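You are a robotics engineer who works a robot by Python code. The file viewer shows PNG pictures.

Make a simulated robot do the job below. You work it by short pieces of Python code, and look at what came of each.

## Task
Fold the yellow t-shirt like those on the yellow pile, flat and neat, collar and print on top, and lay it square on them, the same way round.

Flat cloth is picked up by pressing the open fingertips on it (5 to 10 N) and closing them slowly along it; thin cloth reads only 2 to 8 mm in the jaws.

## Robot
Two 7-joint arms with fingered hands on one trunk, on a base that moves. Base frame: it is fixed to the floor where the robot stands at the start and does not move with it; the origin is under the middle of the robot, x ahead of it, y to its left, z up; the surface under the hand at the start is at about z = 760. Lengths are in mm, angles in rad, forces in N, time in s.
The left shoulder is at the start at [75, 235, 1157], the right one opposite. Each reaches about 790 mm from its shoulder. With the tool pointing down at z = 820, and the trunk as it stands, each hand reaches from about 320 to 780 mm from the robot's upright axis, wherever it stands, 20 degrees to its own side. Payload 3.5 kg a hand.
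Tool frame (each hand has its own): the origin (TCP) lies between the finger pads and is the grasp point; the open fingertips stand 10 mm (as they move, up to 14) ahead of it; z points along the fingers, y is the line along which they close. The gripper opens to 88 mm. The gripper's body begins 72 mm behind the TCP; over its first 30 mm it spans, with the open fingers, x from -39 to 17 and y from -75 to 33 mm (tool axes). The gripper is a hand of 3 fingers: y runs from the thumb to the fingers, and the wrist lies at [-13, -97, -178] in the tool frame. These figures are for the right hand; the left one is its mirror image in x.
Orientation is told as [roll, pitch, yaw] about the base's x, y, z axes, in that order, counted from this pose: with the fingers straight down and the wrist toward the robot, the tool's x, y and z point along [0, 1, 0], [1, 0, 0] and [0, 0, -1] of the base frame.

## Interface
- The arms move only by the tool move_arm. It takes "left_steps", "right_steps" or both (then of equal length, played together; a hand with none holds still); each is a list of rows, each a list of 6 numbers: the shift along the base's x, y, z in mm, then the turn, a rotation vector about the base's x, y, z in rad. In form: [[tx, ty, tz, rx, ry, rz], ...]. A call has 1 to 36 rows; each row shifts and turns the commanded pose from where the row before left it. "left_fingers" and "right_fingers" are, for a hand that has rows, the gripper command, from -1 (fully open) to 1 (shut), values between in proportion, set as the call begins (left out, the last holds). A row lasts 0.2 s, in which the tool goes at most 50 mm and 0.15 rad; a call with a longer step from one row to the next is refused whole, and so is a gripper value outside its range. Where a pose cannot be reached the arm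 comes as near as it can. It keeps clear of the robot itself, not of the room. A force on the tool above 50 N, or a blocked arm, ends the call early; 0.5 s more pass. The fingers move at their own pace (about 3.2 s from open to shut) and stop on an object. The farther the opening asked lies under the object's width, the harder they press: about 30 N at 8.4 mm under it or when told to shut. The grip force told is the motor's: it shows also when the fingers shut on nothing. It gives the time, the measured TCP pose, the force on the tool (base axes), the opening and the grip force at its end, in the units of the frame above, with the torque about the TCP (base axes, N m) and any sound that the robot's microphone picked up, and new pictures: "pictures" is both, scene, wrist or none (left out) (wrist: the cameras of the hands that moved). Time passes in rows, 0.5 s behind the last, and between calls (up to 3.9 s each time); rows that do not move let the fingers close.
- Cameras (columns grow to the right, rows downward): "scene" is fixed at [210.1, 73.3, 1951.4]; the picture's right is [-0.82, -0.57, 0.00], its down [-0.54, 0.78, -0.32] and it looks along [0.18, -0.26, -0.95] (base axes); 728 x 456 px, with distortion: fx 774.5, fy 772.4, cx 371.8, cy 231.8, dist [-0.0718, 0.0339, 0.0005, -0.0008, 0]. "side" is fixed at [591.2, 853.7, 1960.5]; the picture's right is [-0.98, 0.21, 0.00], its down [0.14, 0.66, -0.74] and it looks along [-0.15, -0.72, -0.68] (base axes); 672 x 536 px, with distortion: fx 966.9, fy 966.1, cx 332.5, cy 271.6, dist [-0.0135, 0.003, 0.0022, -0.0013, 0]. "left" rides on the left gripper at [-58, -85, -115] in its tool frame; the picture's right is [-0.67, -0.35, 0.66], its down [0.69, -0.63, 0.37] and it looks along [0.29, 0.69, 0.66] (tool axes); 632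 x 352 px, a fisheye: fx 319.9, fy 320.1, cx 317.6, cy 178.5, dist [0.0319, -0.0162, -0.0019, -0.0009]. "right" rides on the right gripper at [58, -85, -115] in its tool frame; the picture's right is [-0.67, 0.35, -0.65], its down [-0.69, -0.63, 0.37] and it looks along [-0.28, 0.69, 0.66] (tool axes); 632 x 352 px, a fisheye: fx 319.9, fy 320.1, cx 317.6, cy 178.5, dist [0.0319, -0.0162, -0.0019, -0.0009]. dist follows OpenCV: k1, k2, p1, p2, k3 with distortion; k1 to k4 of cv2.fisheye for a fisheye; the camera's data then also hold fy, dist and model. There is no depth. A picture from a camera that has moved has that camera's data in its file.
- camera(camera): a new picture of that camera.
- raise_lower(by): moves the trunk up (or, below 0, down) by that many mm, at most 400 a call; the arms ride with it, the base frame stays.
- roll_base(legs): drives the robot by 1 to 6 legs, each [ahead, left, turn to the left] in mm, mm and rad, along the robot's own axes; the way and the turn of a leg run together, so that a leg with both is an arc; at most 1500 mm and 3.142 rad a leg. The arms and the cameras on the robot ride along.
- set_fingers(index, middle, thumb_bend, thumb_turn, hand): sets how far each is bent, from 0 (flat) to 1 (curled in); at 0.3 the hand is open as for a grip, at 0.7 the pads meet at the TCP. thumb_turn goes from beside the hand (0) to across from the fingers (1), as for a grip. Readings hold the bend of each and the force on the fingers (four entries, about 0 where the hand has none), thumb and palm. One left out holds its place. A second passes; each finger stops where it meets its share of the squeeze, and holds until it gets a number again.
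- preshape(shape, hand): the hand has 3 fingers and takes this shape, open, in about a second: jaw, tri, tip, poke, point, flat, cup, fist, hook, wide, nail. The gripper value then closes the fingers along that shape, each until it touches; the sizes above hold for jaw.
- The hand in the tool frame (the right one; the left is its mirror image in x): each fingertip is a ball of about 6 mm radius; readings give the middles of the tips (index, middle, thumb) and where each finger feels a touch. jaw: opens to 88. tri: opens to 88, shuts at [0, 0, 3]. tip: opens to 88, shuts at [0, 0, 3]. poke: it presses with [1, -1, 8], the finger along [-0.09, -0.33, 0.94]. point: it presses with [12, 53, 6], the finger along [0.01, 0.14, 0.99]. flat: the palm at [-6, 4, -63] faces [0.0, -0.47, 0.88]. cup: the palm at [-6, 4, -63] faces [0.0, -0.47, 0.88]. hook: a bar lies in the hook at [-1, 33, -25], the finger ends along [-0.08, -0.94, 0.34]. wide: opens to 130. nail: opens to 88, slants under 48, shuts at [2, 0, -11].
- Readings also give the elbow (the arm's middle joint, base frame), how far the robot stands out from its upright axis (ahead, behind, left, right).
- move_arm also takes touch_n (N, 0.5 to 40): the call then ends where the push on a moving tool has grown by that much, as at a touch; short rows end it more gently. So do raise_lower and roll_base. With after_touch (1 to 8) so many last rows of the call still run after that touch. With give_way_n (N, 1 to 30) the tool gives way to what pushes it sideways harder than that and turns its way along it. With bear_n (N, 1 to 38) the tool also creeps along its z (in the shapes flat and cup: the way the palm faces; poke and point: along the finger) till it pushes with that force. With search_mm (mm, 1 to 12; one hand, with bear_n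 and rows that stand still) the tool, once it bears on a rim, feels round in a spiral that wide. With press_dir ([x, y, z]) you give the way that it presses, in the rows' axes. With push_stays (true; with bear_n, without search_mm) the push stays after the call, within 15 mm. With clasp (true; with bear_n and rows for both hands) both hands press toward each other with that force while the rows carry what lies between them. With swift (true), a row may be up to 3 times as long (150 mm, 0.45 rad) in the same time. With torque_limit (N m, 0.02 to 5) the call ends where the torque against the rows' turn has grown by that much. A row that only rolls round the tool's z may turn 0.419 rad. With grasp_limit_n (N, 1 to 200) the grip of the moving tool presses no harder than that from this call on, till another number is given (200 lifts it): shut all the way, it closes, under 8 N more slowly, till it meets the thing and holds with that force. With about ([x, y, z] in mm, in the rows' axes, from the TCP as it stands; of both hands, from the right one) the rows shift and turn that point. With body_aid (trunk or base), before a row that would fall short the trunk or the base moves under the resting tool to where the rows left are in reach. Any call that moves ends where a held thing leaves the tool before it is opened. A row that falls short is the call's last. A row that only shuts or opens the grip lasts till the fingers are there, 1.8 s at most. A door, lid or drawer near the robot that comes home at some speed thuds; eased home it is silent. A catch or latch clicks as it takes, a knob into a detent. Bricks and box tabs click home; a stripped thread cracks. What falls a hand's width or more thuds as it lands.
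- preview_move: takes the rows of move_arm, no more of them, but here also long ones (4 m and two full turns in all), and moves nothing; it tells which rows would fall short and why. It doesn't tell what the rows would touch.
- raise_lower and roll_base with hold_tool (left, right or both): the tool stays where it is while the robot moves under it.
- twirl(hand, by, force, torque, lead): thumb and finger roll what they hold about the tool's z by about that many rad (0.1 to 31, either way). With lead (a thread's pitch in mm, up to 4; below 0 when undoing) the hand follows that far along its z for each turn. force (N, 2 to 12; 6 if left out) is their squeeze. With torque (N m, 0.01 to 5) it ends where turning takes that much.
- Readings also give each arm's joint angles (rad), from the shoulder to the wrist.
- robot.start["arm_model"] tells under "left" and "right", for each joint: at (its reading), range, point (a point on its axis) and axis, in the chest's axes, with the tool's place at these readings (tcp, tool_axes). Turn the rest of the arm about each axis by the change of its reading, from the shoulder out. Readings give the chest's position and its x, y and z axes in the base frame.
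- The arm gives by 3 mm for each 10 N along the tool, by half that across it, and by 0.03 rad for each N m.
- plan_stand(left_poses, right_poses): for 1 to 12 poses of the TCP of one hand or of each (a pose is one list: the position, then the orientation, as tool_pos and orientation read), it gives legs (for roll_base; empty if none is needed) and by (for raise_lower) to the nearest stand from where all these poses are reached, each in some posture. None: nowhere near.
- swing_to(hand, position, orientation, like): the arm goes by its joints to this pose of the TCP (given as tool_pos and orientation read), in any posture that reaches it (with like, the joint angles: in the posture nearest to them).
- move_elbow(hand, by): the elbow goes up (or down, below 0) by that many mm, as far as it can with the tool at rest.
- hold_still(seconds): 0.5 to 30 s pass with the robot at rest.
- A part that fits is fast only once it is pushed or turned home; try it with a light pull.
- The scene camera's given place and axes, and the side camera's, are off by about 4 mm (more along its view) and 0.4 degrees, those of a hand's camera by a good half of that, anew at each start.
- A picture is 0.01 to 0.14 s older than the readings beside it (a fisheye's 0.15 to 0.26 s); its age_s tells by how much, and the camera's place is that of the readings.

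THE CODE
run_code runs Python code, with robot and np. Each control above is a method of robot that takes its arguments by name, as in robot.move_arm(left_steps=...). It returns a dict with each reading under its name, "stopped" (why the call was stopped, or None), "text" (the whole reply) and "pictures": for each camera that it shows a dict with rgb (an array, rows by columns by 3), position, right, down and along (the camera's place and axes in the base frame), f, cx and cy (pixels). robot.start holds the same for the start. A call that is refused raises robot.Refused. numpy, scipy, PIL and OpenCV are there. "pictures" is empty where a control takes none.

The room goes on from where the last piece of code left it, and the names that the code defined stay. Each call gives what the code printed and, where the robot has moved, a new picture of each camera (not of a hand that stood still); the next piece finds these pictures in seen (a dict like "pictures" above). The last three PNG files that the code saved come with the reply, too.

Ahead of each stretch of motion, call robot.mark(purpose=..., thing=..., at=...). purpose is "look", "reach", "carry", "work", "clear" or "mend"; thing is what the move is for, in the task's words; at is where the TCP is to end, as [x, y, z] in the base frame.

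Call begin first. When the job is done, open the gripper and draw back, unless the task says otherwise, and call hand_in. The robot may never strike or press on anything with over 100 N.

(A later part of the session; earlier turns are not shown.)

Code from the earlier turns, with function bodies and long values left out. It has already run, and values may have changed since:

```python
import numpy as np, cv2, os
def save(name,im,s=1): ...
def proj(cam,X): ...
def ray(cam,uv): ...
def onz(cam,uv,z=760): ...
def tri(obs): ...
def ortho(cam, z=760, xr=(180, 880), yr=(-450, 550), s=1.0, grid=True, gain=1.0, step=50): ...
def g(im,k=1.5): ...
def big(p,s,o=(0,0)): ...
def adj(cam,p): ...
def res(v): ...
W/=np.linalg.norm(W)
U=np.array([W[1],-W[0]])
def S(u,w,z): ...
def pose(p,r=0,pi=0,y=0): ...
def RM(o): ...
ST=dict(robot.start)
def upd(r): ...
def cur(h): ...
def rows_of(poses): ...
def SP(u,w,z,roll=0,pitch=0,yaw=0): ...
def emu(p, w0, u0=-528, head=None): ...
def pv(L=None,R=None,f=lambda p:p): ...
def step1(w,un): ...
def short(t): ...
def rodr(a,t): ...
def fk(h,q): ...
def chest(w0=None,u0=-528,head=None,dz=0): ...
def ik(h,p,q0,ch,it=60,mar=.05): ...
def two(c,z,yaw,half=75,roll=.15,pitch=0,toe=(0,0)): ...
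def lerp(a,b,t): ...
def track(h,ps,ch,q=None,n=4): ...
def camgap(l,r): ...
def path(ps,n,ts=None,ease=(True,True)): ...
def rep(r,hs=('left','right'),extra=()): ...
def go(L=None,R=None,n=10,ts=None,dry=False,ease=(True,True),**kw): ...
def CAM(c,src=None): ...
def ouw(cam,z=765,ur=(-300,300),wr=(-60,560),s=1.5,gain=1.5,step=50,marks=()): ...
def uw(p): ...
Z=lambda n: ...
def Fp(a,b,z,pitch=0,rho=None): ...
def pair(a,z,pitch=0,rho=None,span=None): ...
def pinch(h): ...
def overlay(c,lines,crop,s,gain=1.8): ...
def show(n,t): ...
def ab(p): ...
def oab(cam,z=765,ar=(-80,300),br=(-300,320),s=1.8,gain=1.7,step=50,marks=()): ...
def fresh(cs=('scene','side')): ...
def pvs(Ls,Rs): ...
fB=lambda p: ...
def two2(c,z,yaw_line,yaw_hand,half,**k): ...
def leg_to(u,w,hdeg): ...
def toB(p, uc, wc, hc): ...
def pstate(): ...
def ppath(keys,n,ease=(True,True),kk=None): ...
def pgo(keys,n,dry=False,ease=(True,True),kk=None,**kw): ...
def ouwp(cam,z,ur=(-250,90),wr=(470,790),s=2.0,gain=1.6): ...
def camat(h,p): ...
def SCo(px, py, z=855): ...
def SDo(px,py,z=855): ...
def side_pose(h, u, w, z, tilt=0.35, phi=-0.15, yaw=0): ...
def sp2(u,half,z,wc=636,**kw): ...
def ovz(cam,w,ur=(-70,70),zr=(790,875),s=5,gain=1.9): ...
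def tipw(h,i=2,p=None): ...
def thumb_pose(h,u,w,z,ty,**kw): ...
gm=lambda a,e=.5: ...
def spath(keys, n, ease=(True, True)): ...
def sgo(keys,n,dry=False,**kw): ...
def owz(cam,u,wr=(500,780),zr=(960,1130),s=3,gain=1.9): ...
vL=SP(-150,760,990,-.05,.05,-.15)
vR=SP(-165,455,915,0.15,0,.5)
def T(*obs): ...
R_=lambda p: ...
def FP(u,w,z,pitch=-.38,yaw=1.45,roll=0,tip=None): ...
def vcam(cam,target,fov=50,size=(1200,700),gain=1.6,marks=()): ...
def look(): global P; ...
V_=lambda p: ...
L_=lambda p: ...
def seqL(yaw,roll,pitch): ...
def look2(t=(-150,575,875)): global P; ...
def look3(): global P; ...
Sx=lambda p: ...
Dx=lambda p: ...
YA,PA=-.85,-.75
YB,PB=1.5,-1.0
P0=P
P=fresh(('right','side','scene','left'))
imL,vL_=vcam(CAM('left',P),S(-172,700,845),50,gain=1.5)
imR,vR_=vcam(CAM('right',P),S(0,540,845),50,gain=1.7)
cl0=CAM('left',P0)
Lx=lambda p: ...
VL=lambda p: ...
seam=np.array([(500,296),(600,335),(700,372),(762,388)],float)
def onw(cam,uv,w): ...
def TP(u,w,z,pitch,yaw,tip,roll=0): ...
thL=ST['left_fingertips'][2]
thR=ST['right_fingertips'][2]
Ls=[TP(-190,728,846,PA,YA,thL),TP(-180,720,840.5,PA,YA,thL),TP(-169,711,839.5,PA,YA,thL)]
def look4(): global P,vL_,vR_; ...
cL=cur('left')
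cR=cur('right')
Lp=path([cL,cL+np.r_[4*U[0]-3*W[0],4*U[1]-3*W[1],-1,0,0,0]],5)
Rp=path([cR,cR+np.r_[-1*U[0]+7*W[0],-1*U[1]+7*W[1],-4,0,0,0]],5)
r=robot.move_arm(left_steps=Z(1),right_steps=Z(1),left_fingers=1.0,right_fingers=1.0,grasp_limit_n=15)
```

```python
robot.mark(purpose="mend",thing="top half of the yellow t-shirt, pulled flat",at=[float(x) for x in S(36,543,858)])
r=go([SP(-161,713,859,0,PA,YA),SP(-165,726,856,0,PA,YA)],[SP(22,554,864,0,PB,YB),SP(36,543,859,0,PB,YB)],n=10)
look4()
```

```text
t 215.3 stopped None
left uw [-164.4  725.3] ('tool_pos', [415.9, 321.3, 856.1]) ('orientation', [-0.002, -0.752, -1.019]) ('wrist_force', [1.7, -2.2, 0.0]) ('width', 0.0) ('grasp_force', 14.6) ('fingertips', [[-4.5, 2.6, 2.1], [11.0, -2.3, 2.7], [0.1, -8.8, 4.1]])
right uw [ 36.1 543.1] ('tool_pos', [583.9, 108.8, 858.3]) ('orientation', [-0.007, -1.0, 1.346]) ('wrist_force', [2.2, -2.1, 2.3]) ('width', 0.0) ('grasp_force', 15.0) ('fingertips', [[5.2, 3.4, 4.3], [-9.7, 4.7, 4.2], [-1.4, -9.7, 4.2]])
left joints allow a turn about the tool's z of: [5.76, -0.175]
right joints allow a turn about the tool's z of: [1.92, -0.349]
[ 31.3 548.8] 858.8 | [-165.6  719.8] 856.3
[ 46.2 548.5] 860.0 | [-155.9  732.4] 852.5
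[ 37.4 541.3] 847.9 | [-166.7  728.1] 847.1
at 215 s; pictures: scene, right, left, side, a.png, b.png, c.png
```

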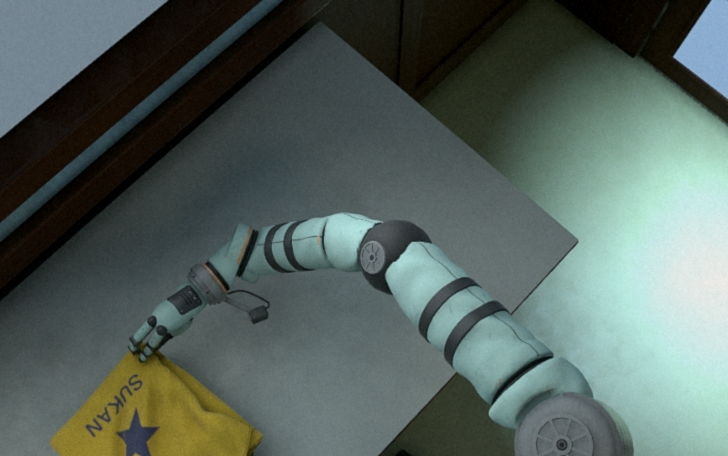

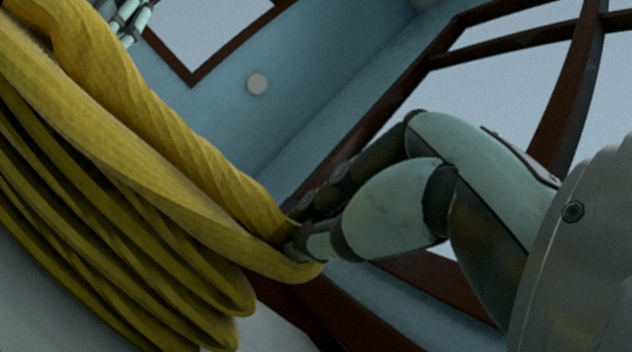

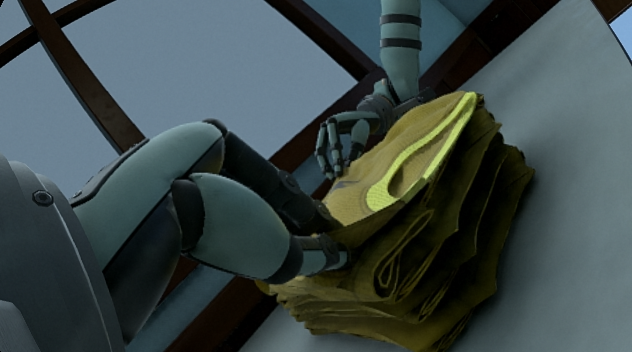

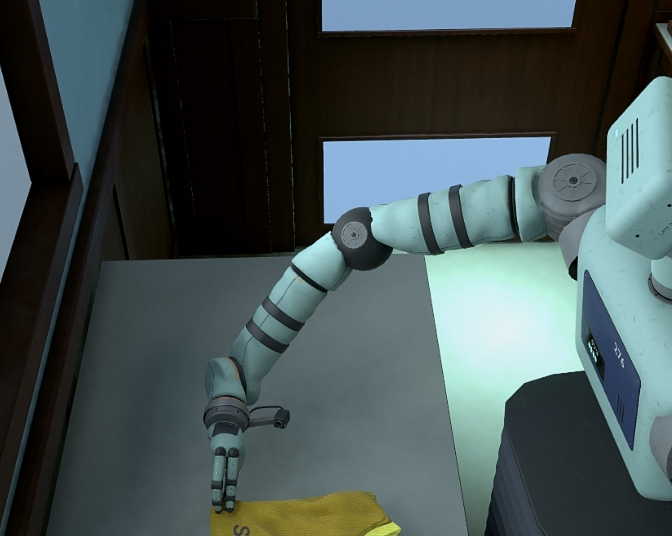

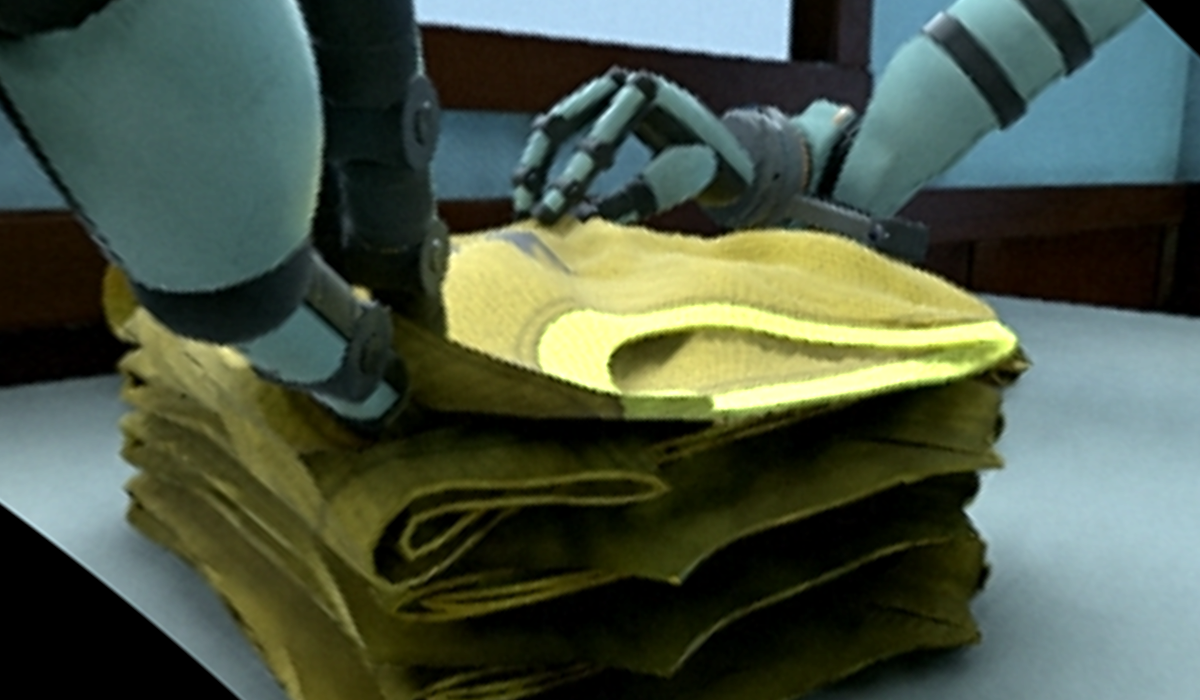

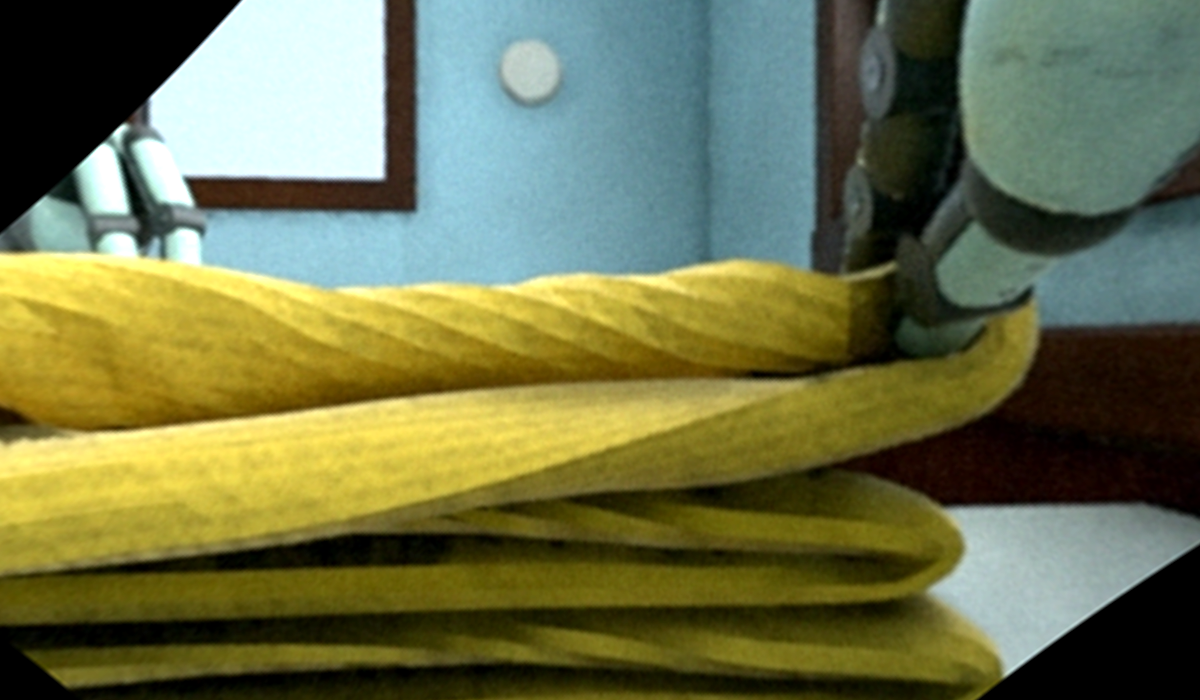

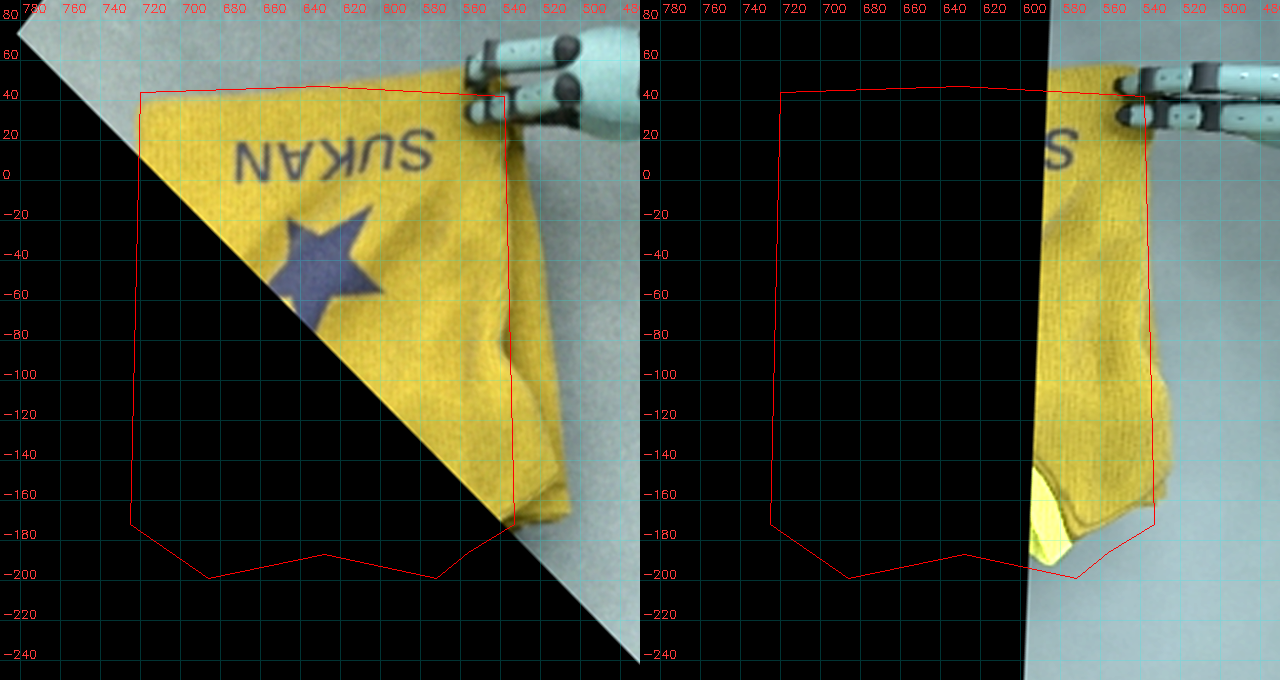

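```python
robot.mark(purpose="clear",thing="folded yellow t-shirt",at=[float(x) for x in vL[:3]])
Ls=[SP(-185,749,858,0,PA,YA),SP(-185,765,905,0,-.55,-.7),vL]
Rs=[SP(34,505,862,0,PB,YB),SP(5,470,885,0,-.8,1.3),vR]
ts=[0,1,2,5]
go(Ls,Rs,n=19,ts=ts,dry=True)
Lr=Z(4)+rows_of(path([cur('left')]+Ls,19,ts));Rr=Z(4)+rows_of(path([cur('right')]+Rs,19,ts))
r=robot.move_arm(left_steps=Lr,right_steps=Rr,left_fingers=0.55,right_fingers=0.55);rep(r)
P=fresh(('right','side','scene','left'))
save('a.png',np.hstack([ouwp(CAM('left',P),845,gain=1.3),ouwp(CAM('scene',P),845)]))
save('b.png',g(P['left']['rgb'][0:310,320:632],1.4),3.3)
save('c.png',g(P['right']['rgb'][0:240,80:400],1.3),4)
```

```text
{'left_steps': (np.float64(20.1), np.float64(0.086)), 'right_steps': (np.float64(20.4), np.float64(0.116))}
every row is in reach
left fingertips at the last pose, as now bent (base frame): [[436.0, 349.0, 987.0], [436.0, 363.0, 987.0], [426.0, 356.0, 987.0]]
right fingertips at the last pose, as now bent (base frame): [[373.0, 61.0, 912.0], [379.0, 47.0, 909.0], [362.0, 51.0, 911.0]]
t 221.3 stopped None
left uw [-150.4  760.1] ('tool_pos', [435.4, 353.4, 990.2]) ('orientation', [-0.056, 0.054, -0.316]) ('wrist_force', [0.0, 0.4, -2.6]) ('width', 18.9) ('grasp_force', 0.0)
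right uw [-165.3  454.7] ('tool_pos', [370.8, 54.5, 915.3]) ('orientation', [0.147, -0.005, 0.33]) ('wrist_force', [2.7, -2.4, 0.1]) ('width', 22.1) ('grasp_force', 0.1)
left joints allow a turn about the tool's z of: [1.92, -0.873]
right joints allow a turn about the tool's z of: [0.698, -5.411]
at 221 s; pictures: scene, right, left, side, a.png, b.png, c.png
```

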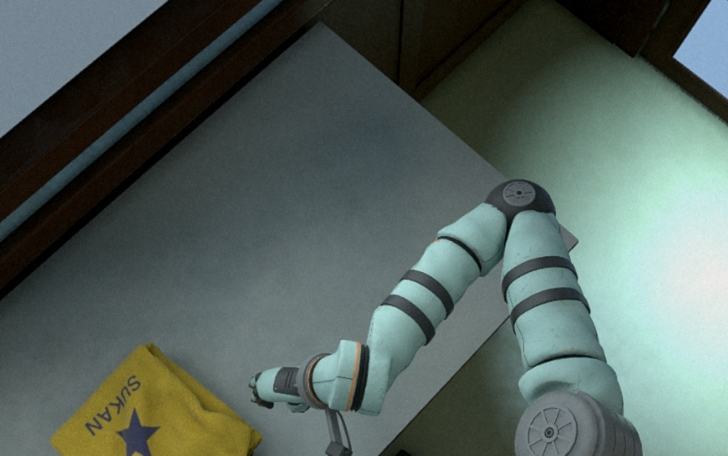

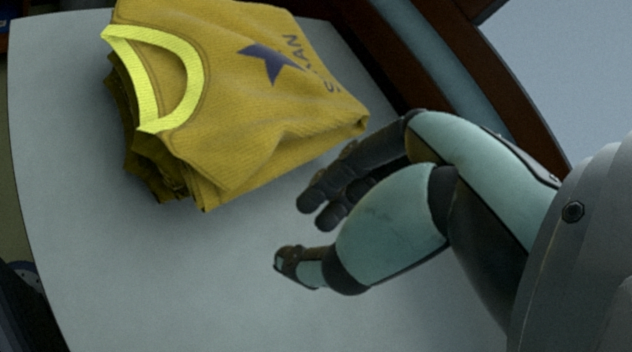

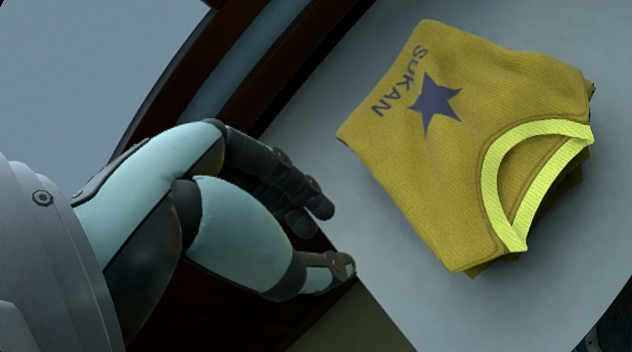

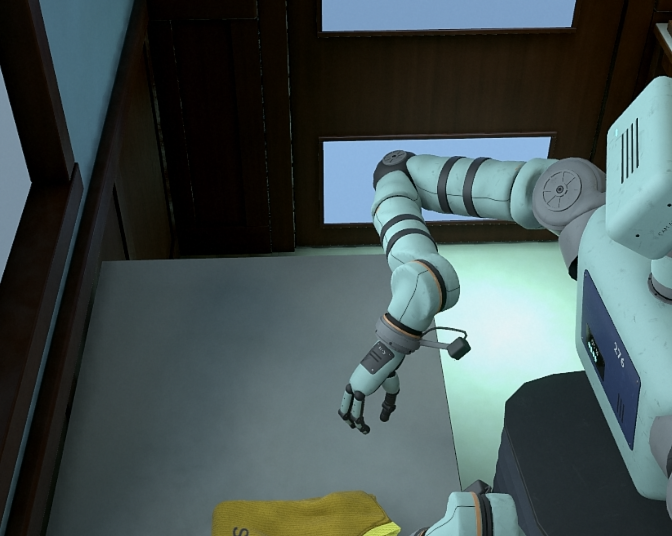

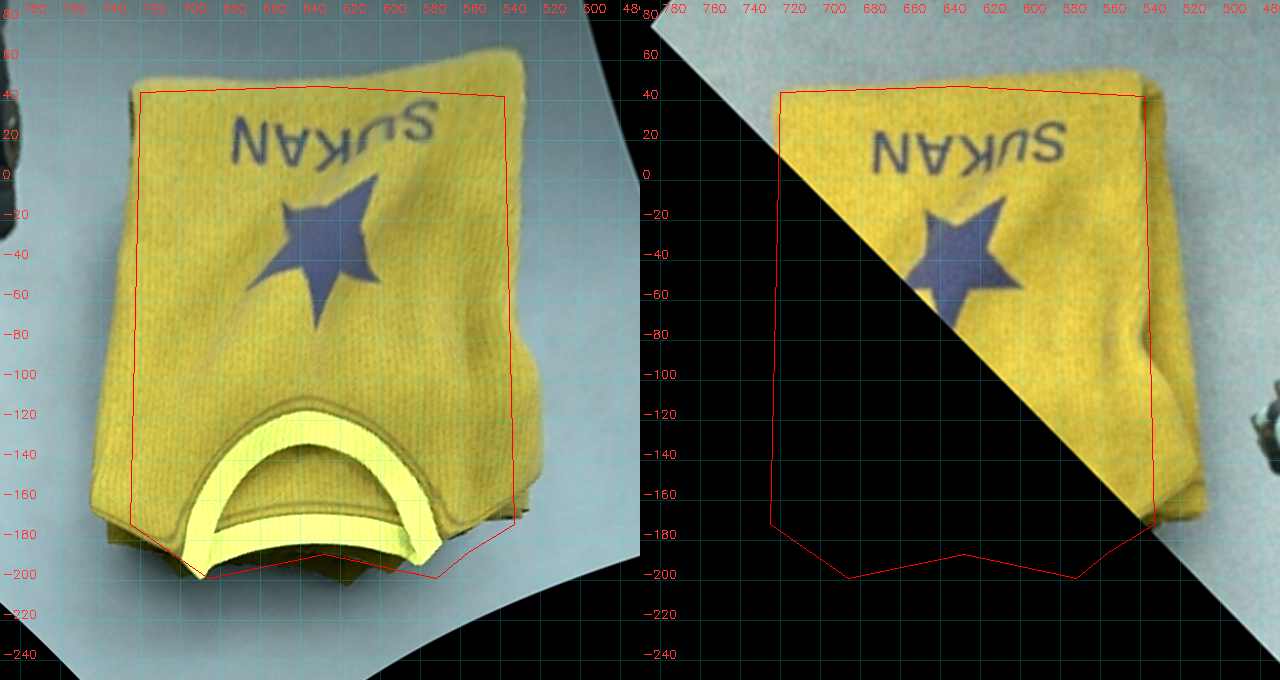

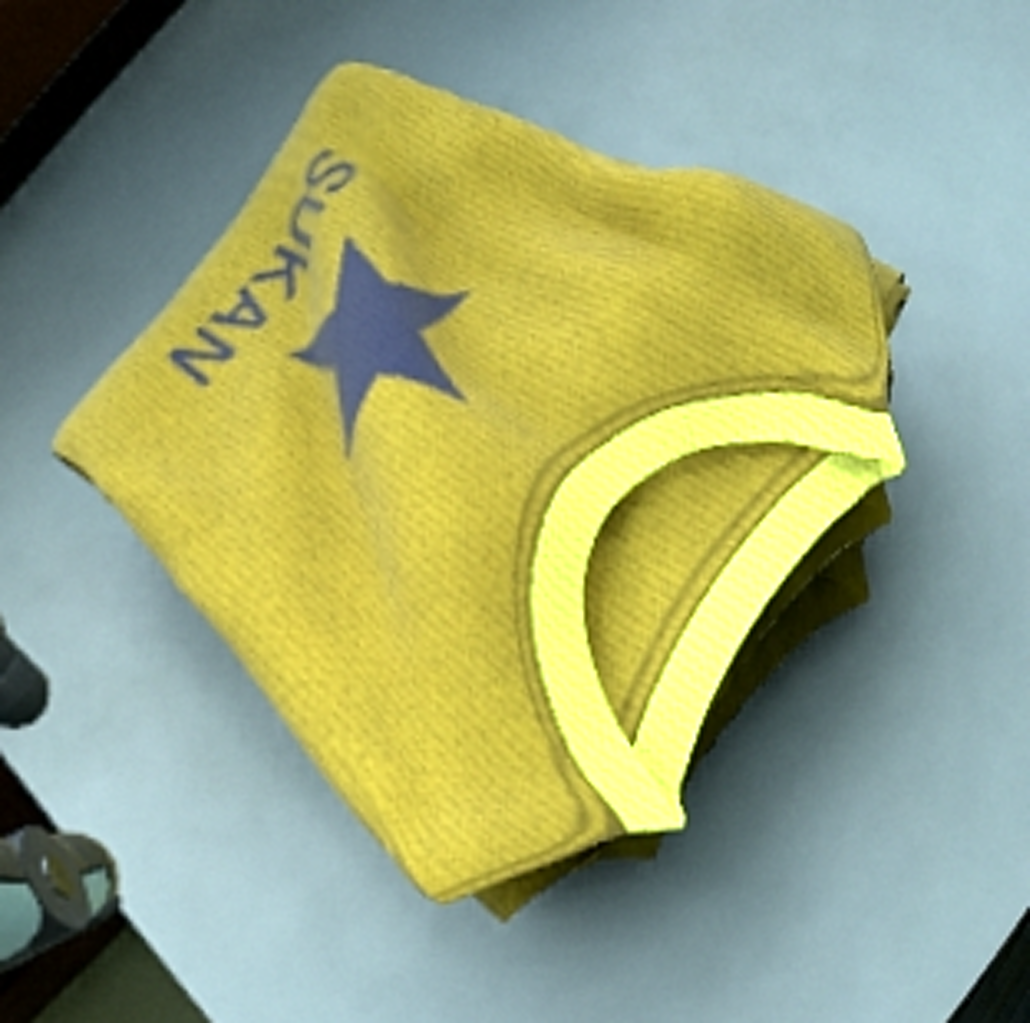

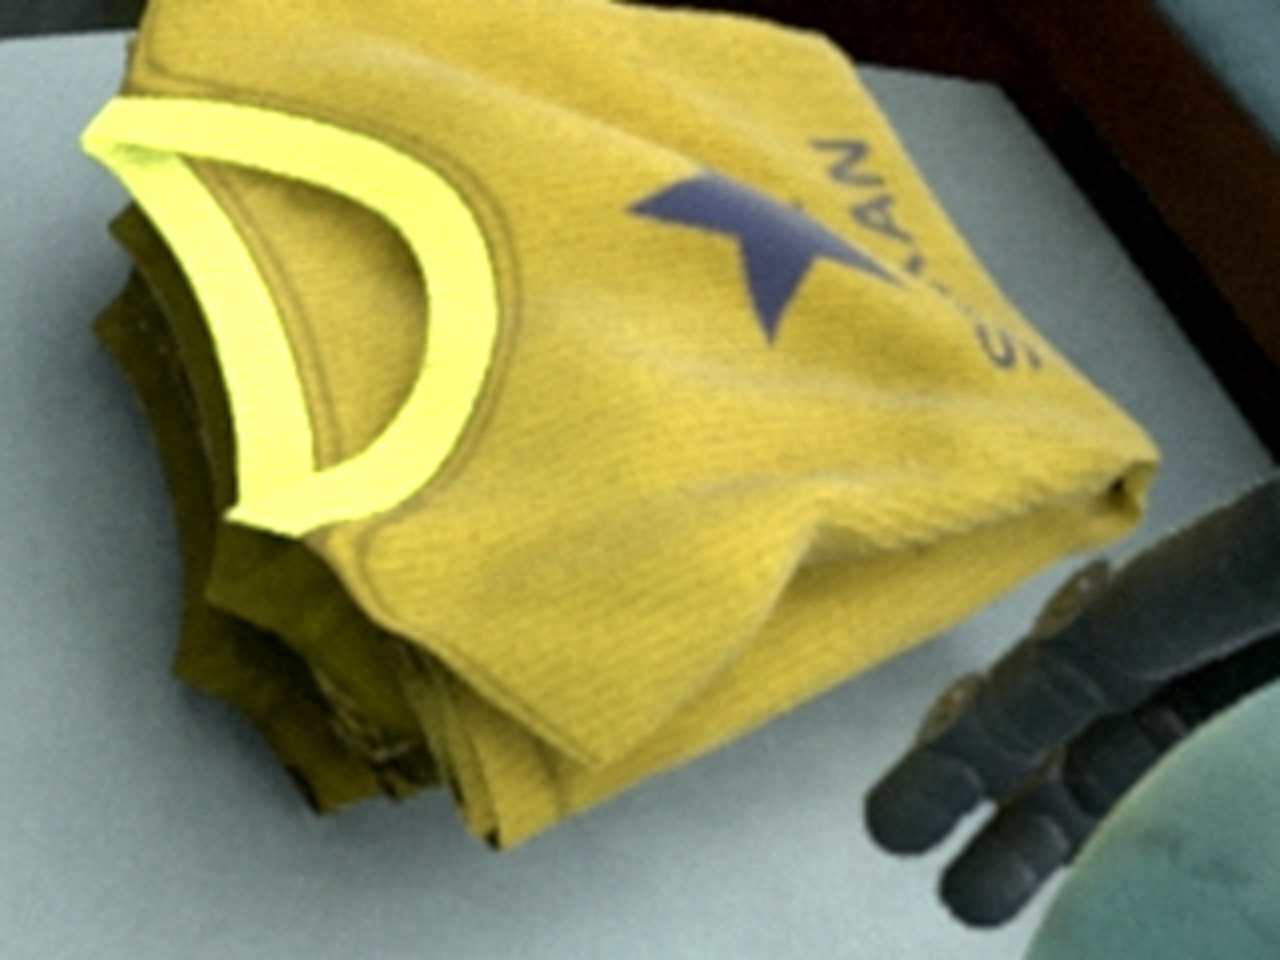

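```python
cl,cr,cs,cd=[CAM(c,P) for c in('left','right','scene','side')]
Lx=lambda p:(cl,big(p,3.3,(320,0)));Rx=lambda p:(cr,big(p,4,(80,0)))
for n,a,b in (('star far-right tip',(346,237),(905,287)),('star right arm',(469,291),(770,345)),('star near tip',(468,402),(626,210)),('R shoulder',(862,235),(600,767)),('R hem upper',(903,273),(500,848)),('R fold top',(350,63),(1155,460)),('R collar tip',(905,468),(226,514)),('L collar tip',(685,826),(82,142)),('bump',(710,172),(805,540)),('N',(207,385),(812,142))):
    print(n,T(Lx(a),Rx(b)))
for n,p in (('L shoulder',(438,902)),('L hem',(507,921)),('L fold',(52,450))):
    print(n,[ (z,uw(onz(*Lx(p),z)[0]).round(0)) for z in (820,830,840,850)])
# height map by plane sweep between the two hand cameras is weak on plain cloth; use print points instead
save('a.png',g(P['scene']['rgb'][335:456,40:280],1.6),5.5)
save('c.png',g(P['side']['rgb'][470:536,200:420],1.4),6)
```

```text
star far-right tip (array([ -9.1, 607.6]), np.float64(857.4), [0.9, 0.9])
star right arm (array([-52.5, 600.7]), np.float64(845.3), [1.3, 1.3])
star near tip (array([-83.7, 636.6]), np.float64(856.8), [0.9, 0.9])
R shoulder (array([-144.9,  513.7]), np.float64(837.0), [0.5, 0.5])
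R hem upper (array([-160.8,  509.7]), np.float64(822.0), [2.2, 2.2])
R fold top (array([ 42.8, 541. ]), np.float64(859.6), [0.7, 0.7])
R collar tip (array([-193.9,  579.5]), np.float64(842.7), [1.4, 1.4])
L collar tip (array([-200.1,  689. ]), np.float64(838.9), [1.1, 1.1])
bump (array([-101.9,  535.3]), np.float64(865.9), [3.6, 3.6])
N (array([  3.7, 674. ]), np.float64(849.2), [0.5, 0.5])
L shoulder [(820, array([-159.,  746.])), (830, array([-161.,  745.])), (840, array([-164.,  745.])), (850, array([-167.,  744.]))]
L hem [(820, array([-177.,  737.])), (830, array([-179.,  736.])), (840, array([-181.,  736.])), (850, array([-183.,  735.]))]
L fold [(820, array([ 72., 725.])), (830, array([ 62., 725.])), (840, array([ 51., 725.])), (850, array([ 41., 725.]))]
at 221 s; pictures: a.png, c.png
```

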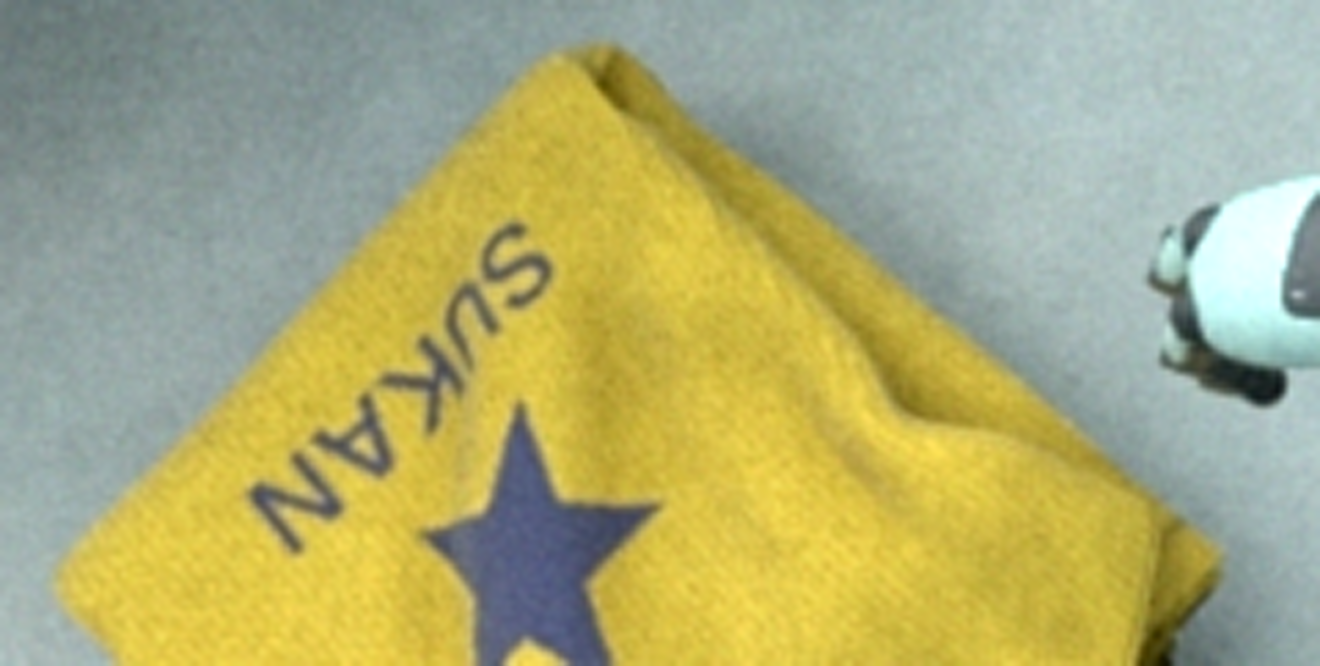

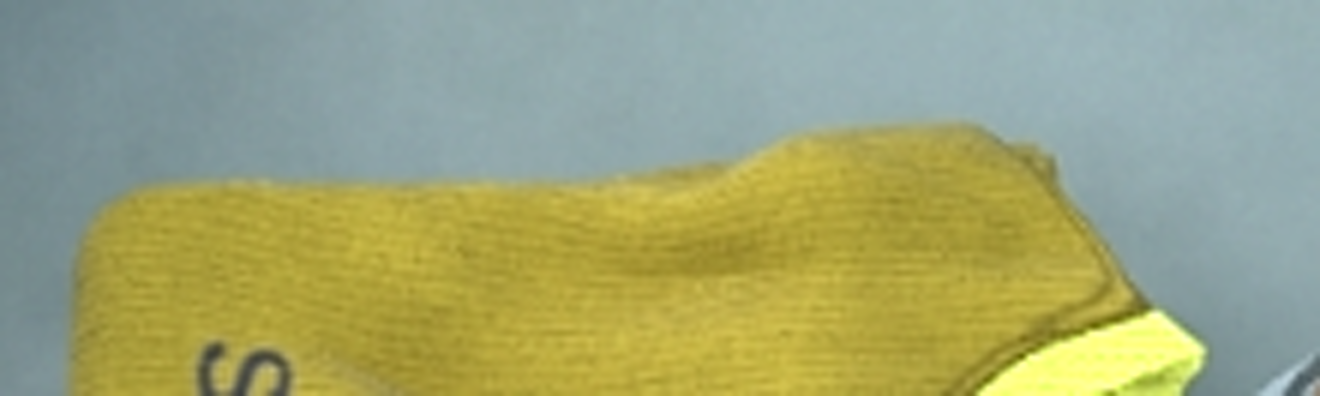

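```python
YC,PC=1.25,-.95
preC=SP(-162,490,828,0,PC,YC);qC=SP(-152,520,826,0,PC,YC);endC=SP(-168,532,838,0,PC,YC)
midC=SP(-168,465,868,.05,-.55,.95)
print(pvs([cur('left')]*4,[midC,preC,qC,endC]))
robot.mark(purpose="mend",thing="near right corner of the folded yellow t-shirt",at=[float(x) for x in qC[:3]])
go(None,[midC,preC],n=13,dry=True)
r=go(None,[midC,preC],n=13,right_fingers=0.25)
P0=P;P=fresh(('right','side','scene','left'))
for i in range(3):print(uw(tipw('right',i)).round(1),tipw('right',i)[2].round(1))
mk=[(S(-161,510,822),'hem'),(S(-145,514,837),'sh'),(S(-172,533,815),'pile')]
imR,vR_=vcam(CAM('right',P),S(-150,520,828),55,gain=1.7,marks=mk);save('b.png',imR)
```

```text
every row is in reach
{'right_steps': (np.float64(10.3), np.float64(0.116))}
every row is in reach
right fingertips at the last pose, as now bent (base frame): [[381.0, 101.0, 840.0], [394.0, 95.0, 840.0], [376.0, 81.0, 813.0]]
t 224.1 stopped None
left uw [-150.4  760. ] ('tool_pos', [435.3, 353.3, 990.2]) ('orientation', [-0.056, 0.052, -0.316]) ('wrist_force', [-0.1, 0.4, -2.6]) ('width', 18.9) ('grasp_force', 0.0) ('fingertips', [[-5.4, 16.2, 3.3], [9.0, 15.6, 2.9], [-0.1, -15.6, 3.2]])
right uw [-162.3  489.9] ('tool_pos', [379.5, 88.7, 828.2]) ('orientation', [0.007, -0.942, 1.082]) ('wrist_force', [3.3, -3.2, 3.1]) ('width', 33.8) ('grasp_force', 0.1) ('fingertips', [[4.7, 22.2, 3.1], [-10.0, 21.6, 3.1], [-0.2, -23.7, 2.3]])
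right joints allow a turn about the tool's z of: [1.745, -3.491]
[-161.8  506.1] 844.4
[-148.   501.1] 843.8
[-166.   478.3] 807.7
at 224 s; pictures: scene, right, side, b.png
```

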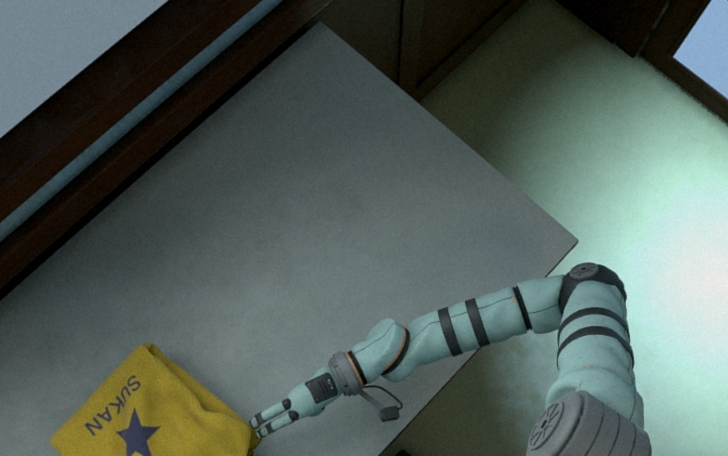

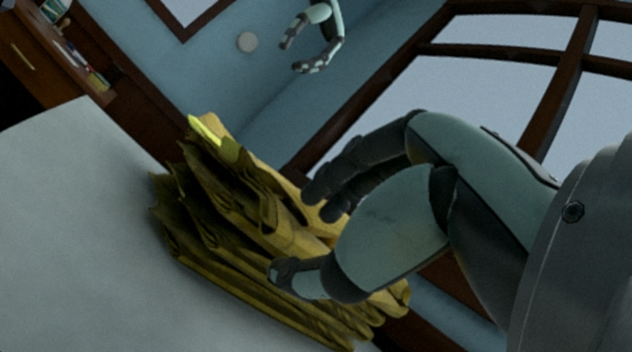

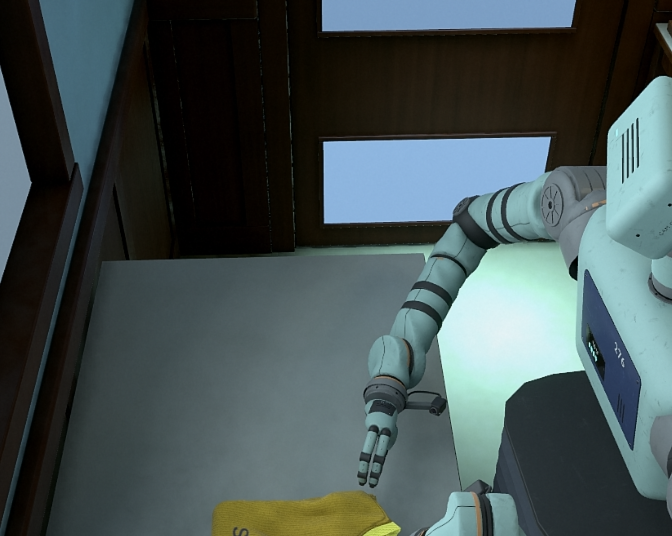

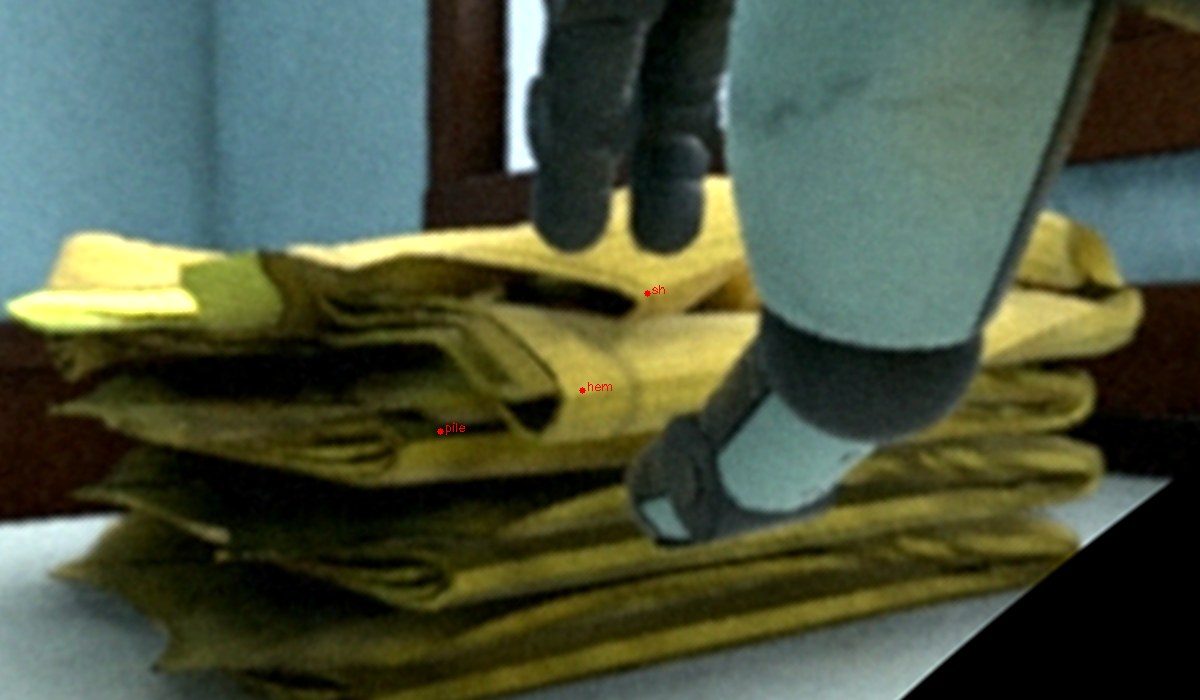

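```python
qC=SP(-147,522,833,0,PC,YC)
r=go(None,[SP(-157,500,833,0,PC,YC),qC],n=7,right_fingers=-0.1)
r=robot.move_arm(right_steps=Z(2),right_fingers=1.0,grasp_limit_n=15);rep(r,hs=('right',),extra=('fingertips',))
P=fresh(('right','side','scene','left'))
imR,vR_=vcam(CAM('right',P),S(-150,530,835),65,gain=1.7);save('b.png',imR)
save('a.png',np.hstack([ouwp(CAM('left',P),845,gain=1.3),ouwp(CAM('scene',P),845)]))
```

```text
t 225.8 stopped None
left uw [-150.4  760.1] ('tool_pos', [435.4, 353.4, 990.0]) ('orientation', [-0.056, 0.054, -0.316]) ('wrist_force', [0.1, 0.3, -2.6]) ('width', 18.9) ('grasp_force', 0.2) ('fingertips', [[-5.4, 16.2, 3.3], [9.0, 15.6, 2.9], [-0.1, -15.6, 3.2]])
right uw [-146.9  522.1] ('tool_pos', [399.9, 118.0, 832.9]) ('orientation', [0.003, -0.949, 1.086]) ('wrist_force', [4.0, -2.7, 0.8]) ('width', 46.4) ('grasp_force', 0.0) ('fingertips', [[4.8, 29.8, 3.1], [-10.2, 29.8, 2.9], [0.4, -29.4, 2.8]])
right joints allow a turn about the tool's z of: [1.571, -3.665]
t 228.6 stopped None
right uw [-146.5  521.2] ('tool_pos', [400.2, 117.0, 833.9]) ('orientation', [0.002, -0.951, 1.087]) ('wrist_force', [4.9, -3.5, 3.9]) ('width', 0.0) ('grasp_force', 15.0) ('fingertips', [[5.4, 3.1, 4.1], [-5.1, 2.7, 5.6], [0.7, -11.3, 2.6]])
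right joints allow a turn about the tool's z of: [1.571, -3.665]
at 229 s; pictures: scene, right, side, b.png, a.png
```

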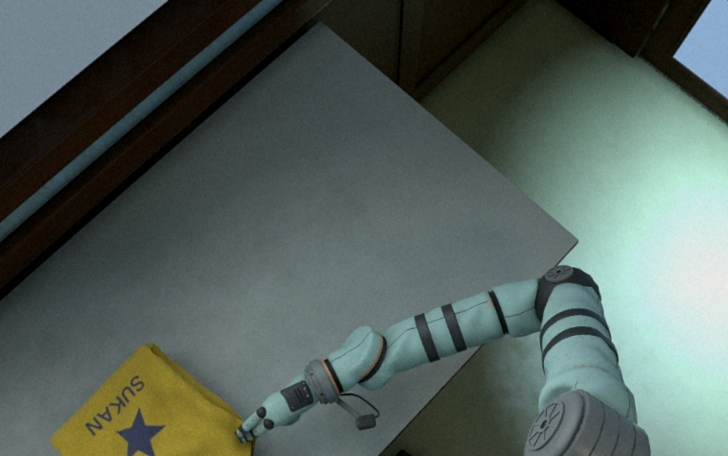

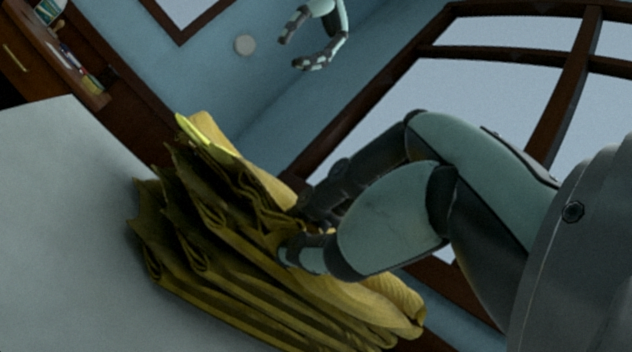

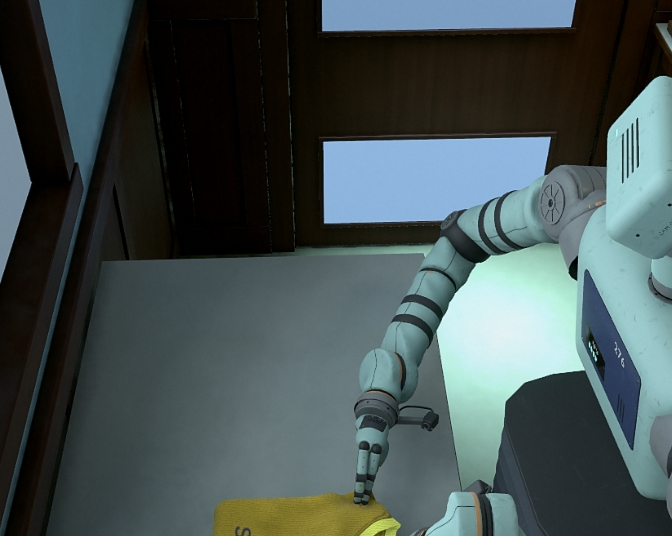

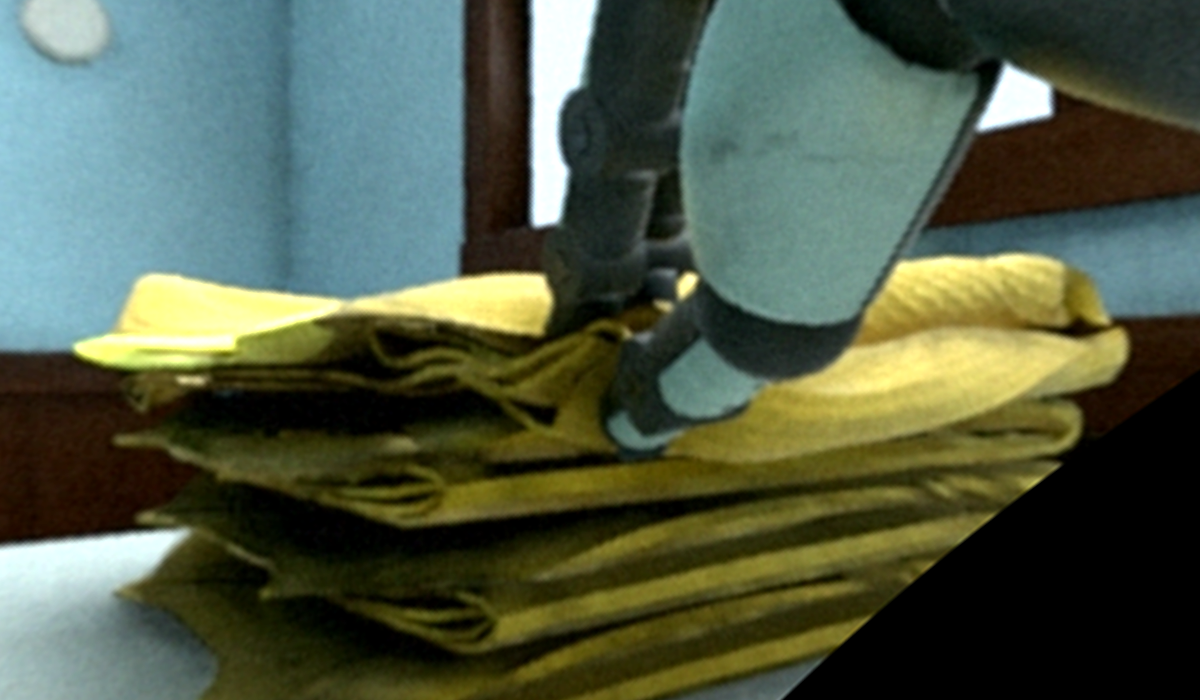

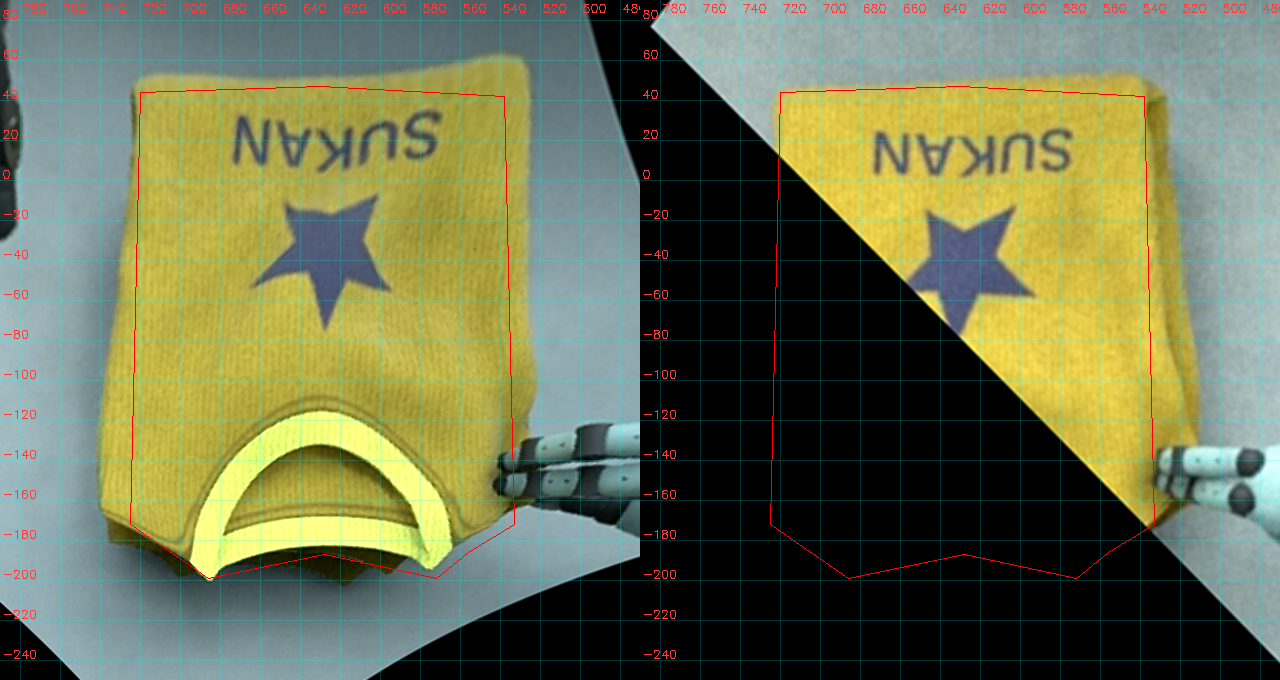

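```python
r=go(None,[SP(-152,526,840,0,PC,YC),SP(-159,533,839,0,PC,YC)],n=7)
P=fresh(('right','side','scene','left'))
imR,vR_=vcam(CAM('right',P),S(-150,530,835),65,gain=1.7);save('b.png',imR)
save('a.png',np.hstack([ouwp(CAM('left',P),845,gain=1.3),ouwp(CAM('scene',P),835)]))
```

```text
t 230.4 stopped None
left uw [-150.4  760. ] ('tool_pos', [435.3, 353.3, 990.1]) ('orientation', [-0.056, 0.054, -0.316]) ('wrist_force', [0.1, 0.4, -2.7]) ('width', 18.9) ('grasp_force', 0.1) ('fingertips', [[-5.4, 16.2, 3.3], [9.0, 15.6, 2.9], [-0.1, -15.6, 3.2]])
right uw [-159.2  533.3] ('tool_pos', [389.6, 131.1, 838.8]) ('orientation', [-0.007, -0.956, 1.093]) ('wrist_force', [4.8, -2.7, 1.2]) ('width', 0.0) ('grasp_force', 14.8) ('fingertips', [[5.3, 1.7, 3.5], [-7.7, 3.0, 4.2], [-0.9, -12.2, 2.5]])
right joints allow a turn about the tool's z of: [1.396, -3.665]
at 231 s; pictures: scene, right, side, b.png, a.png
```

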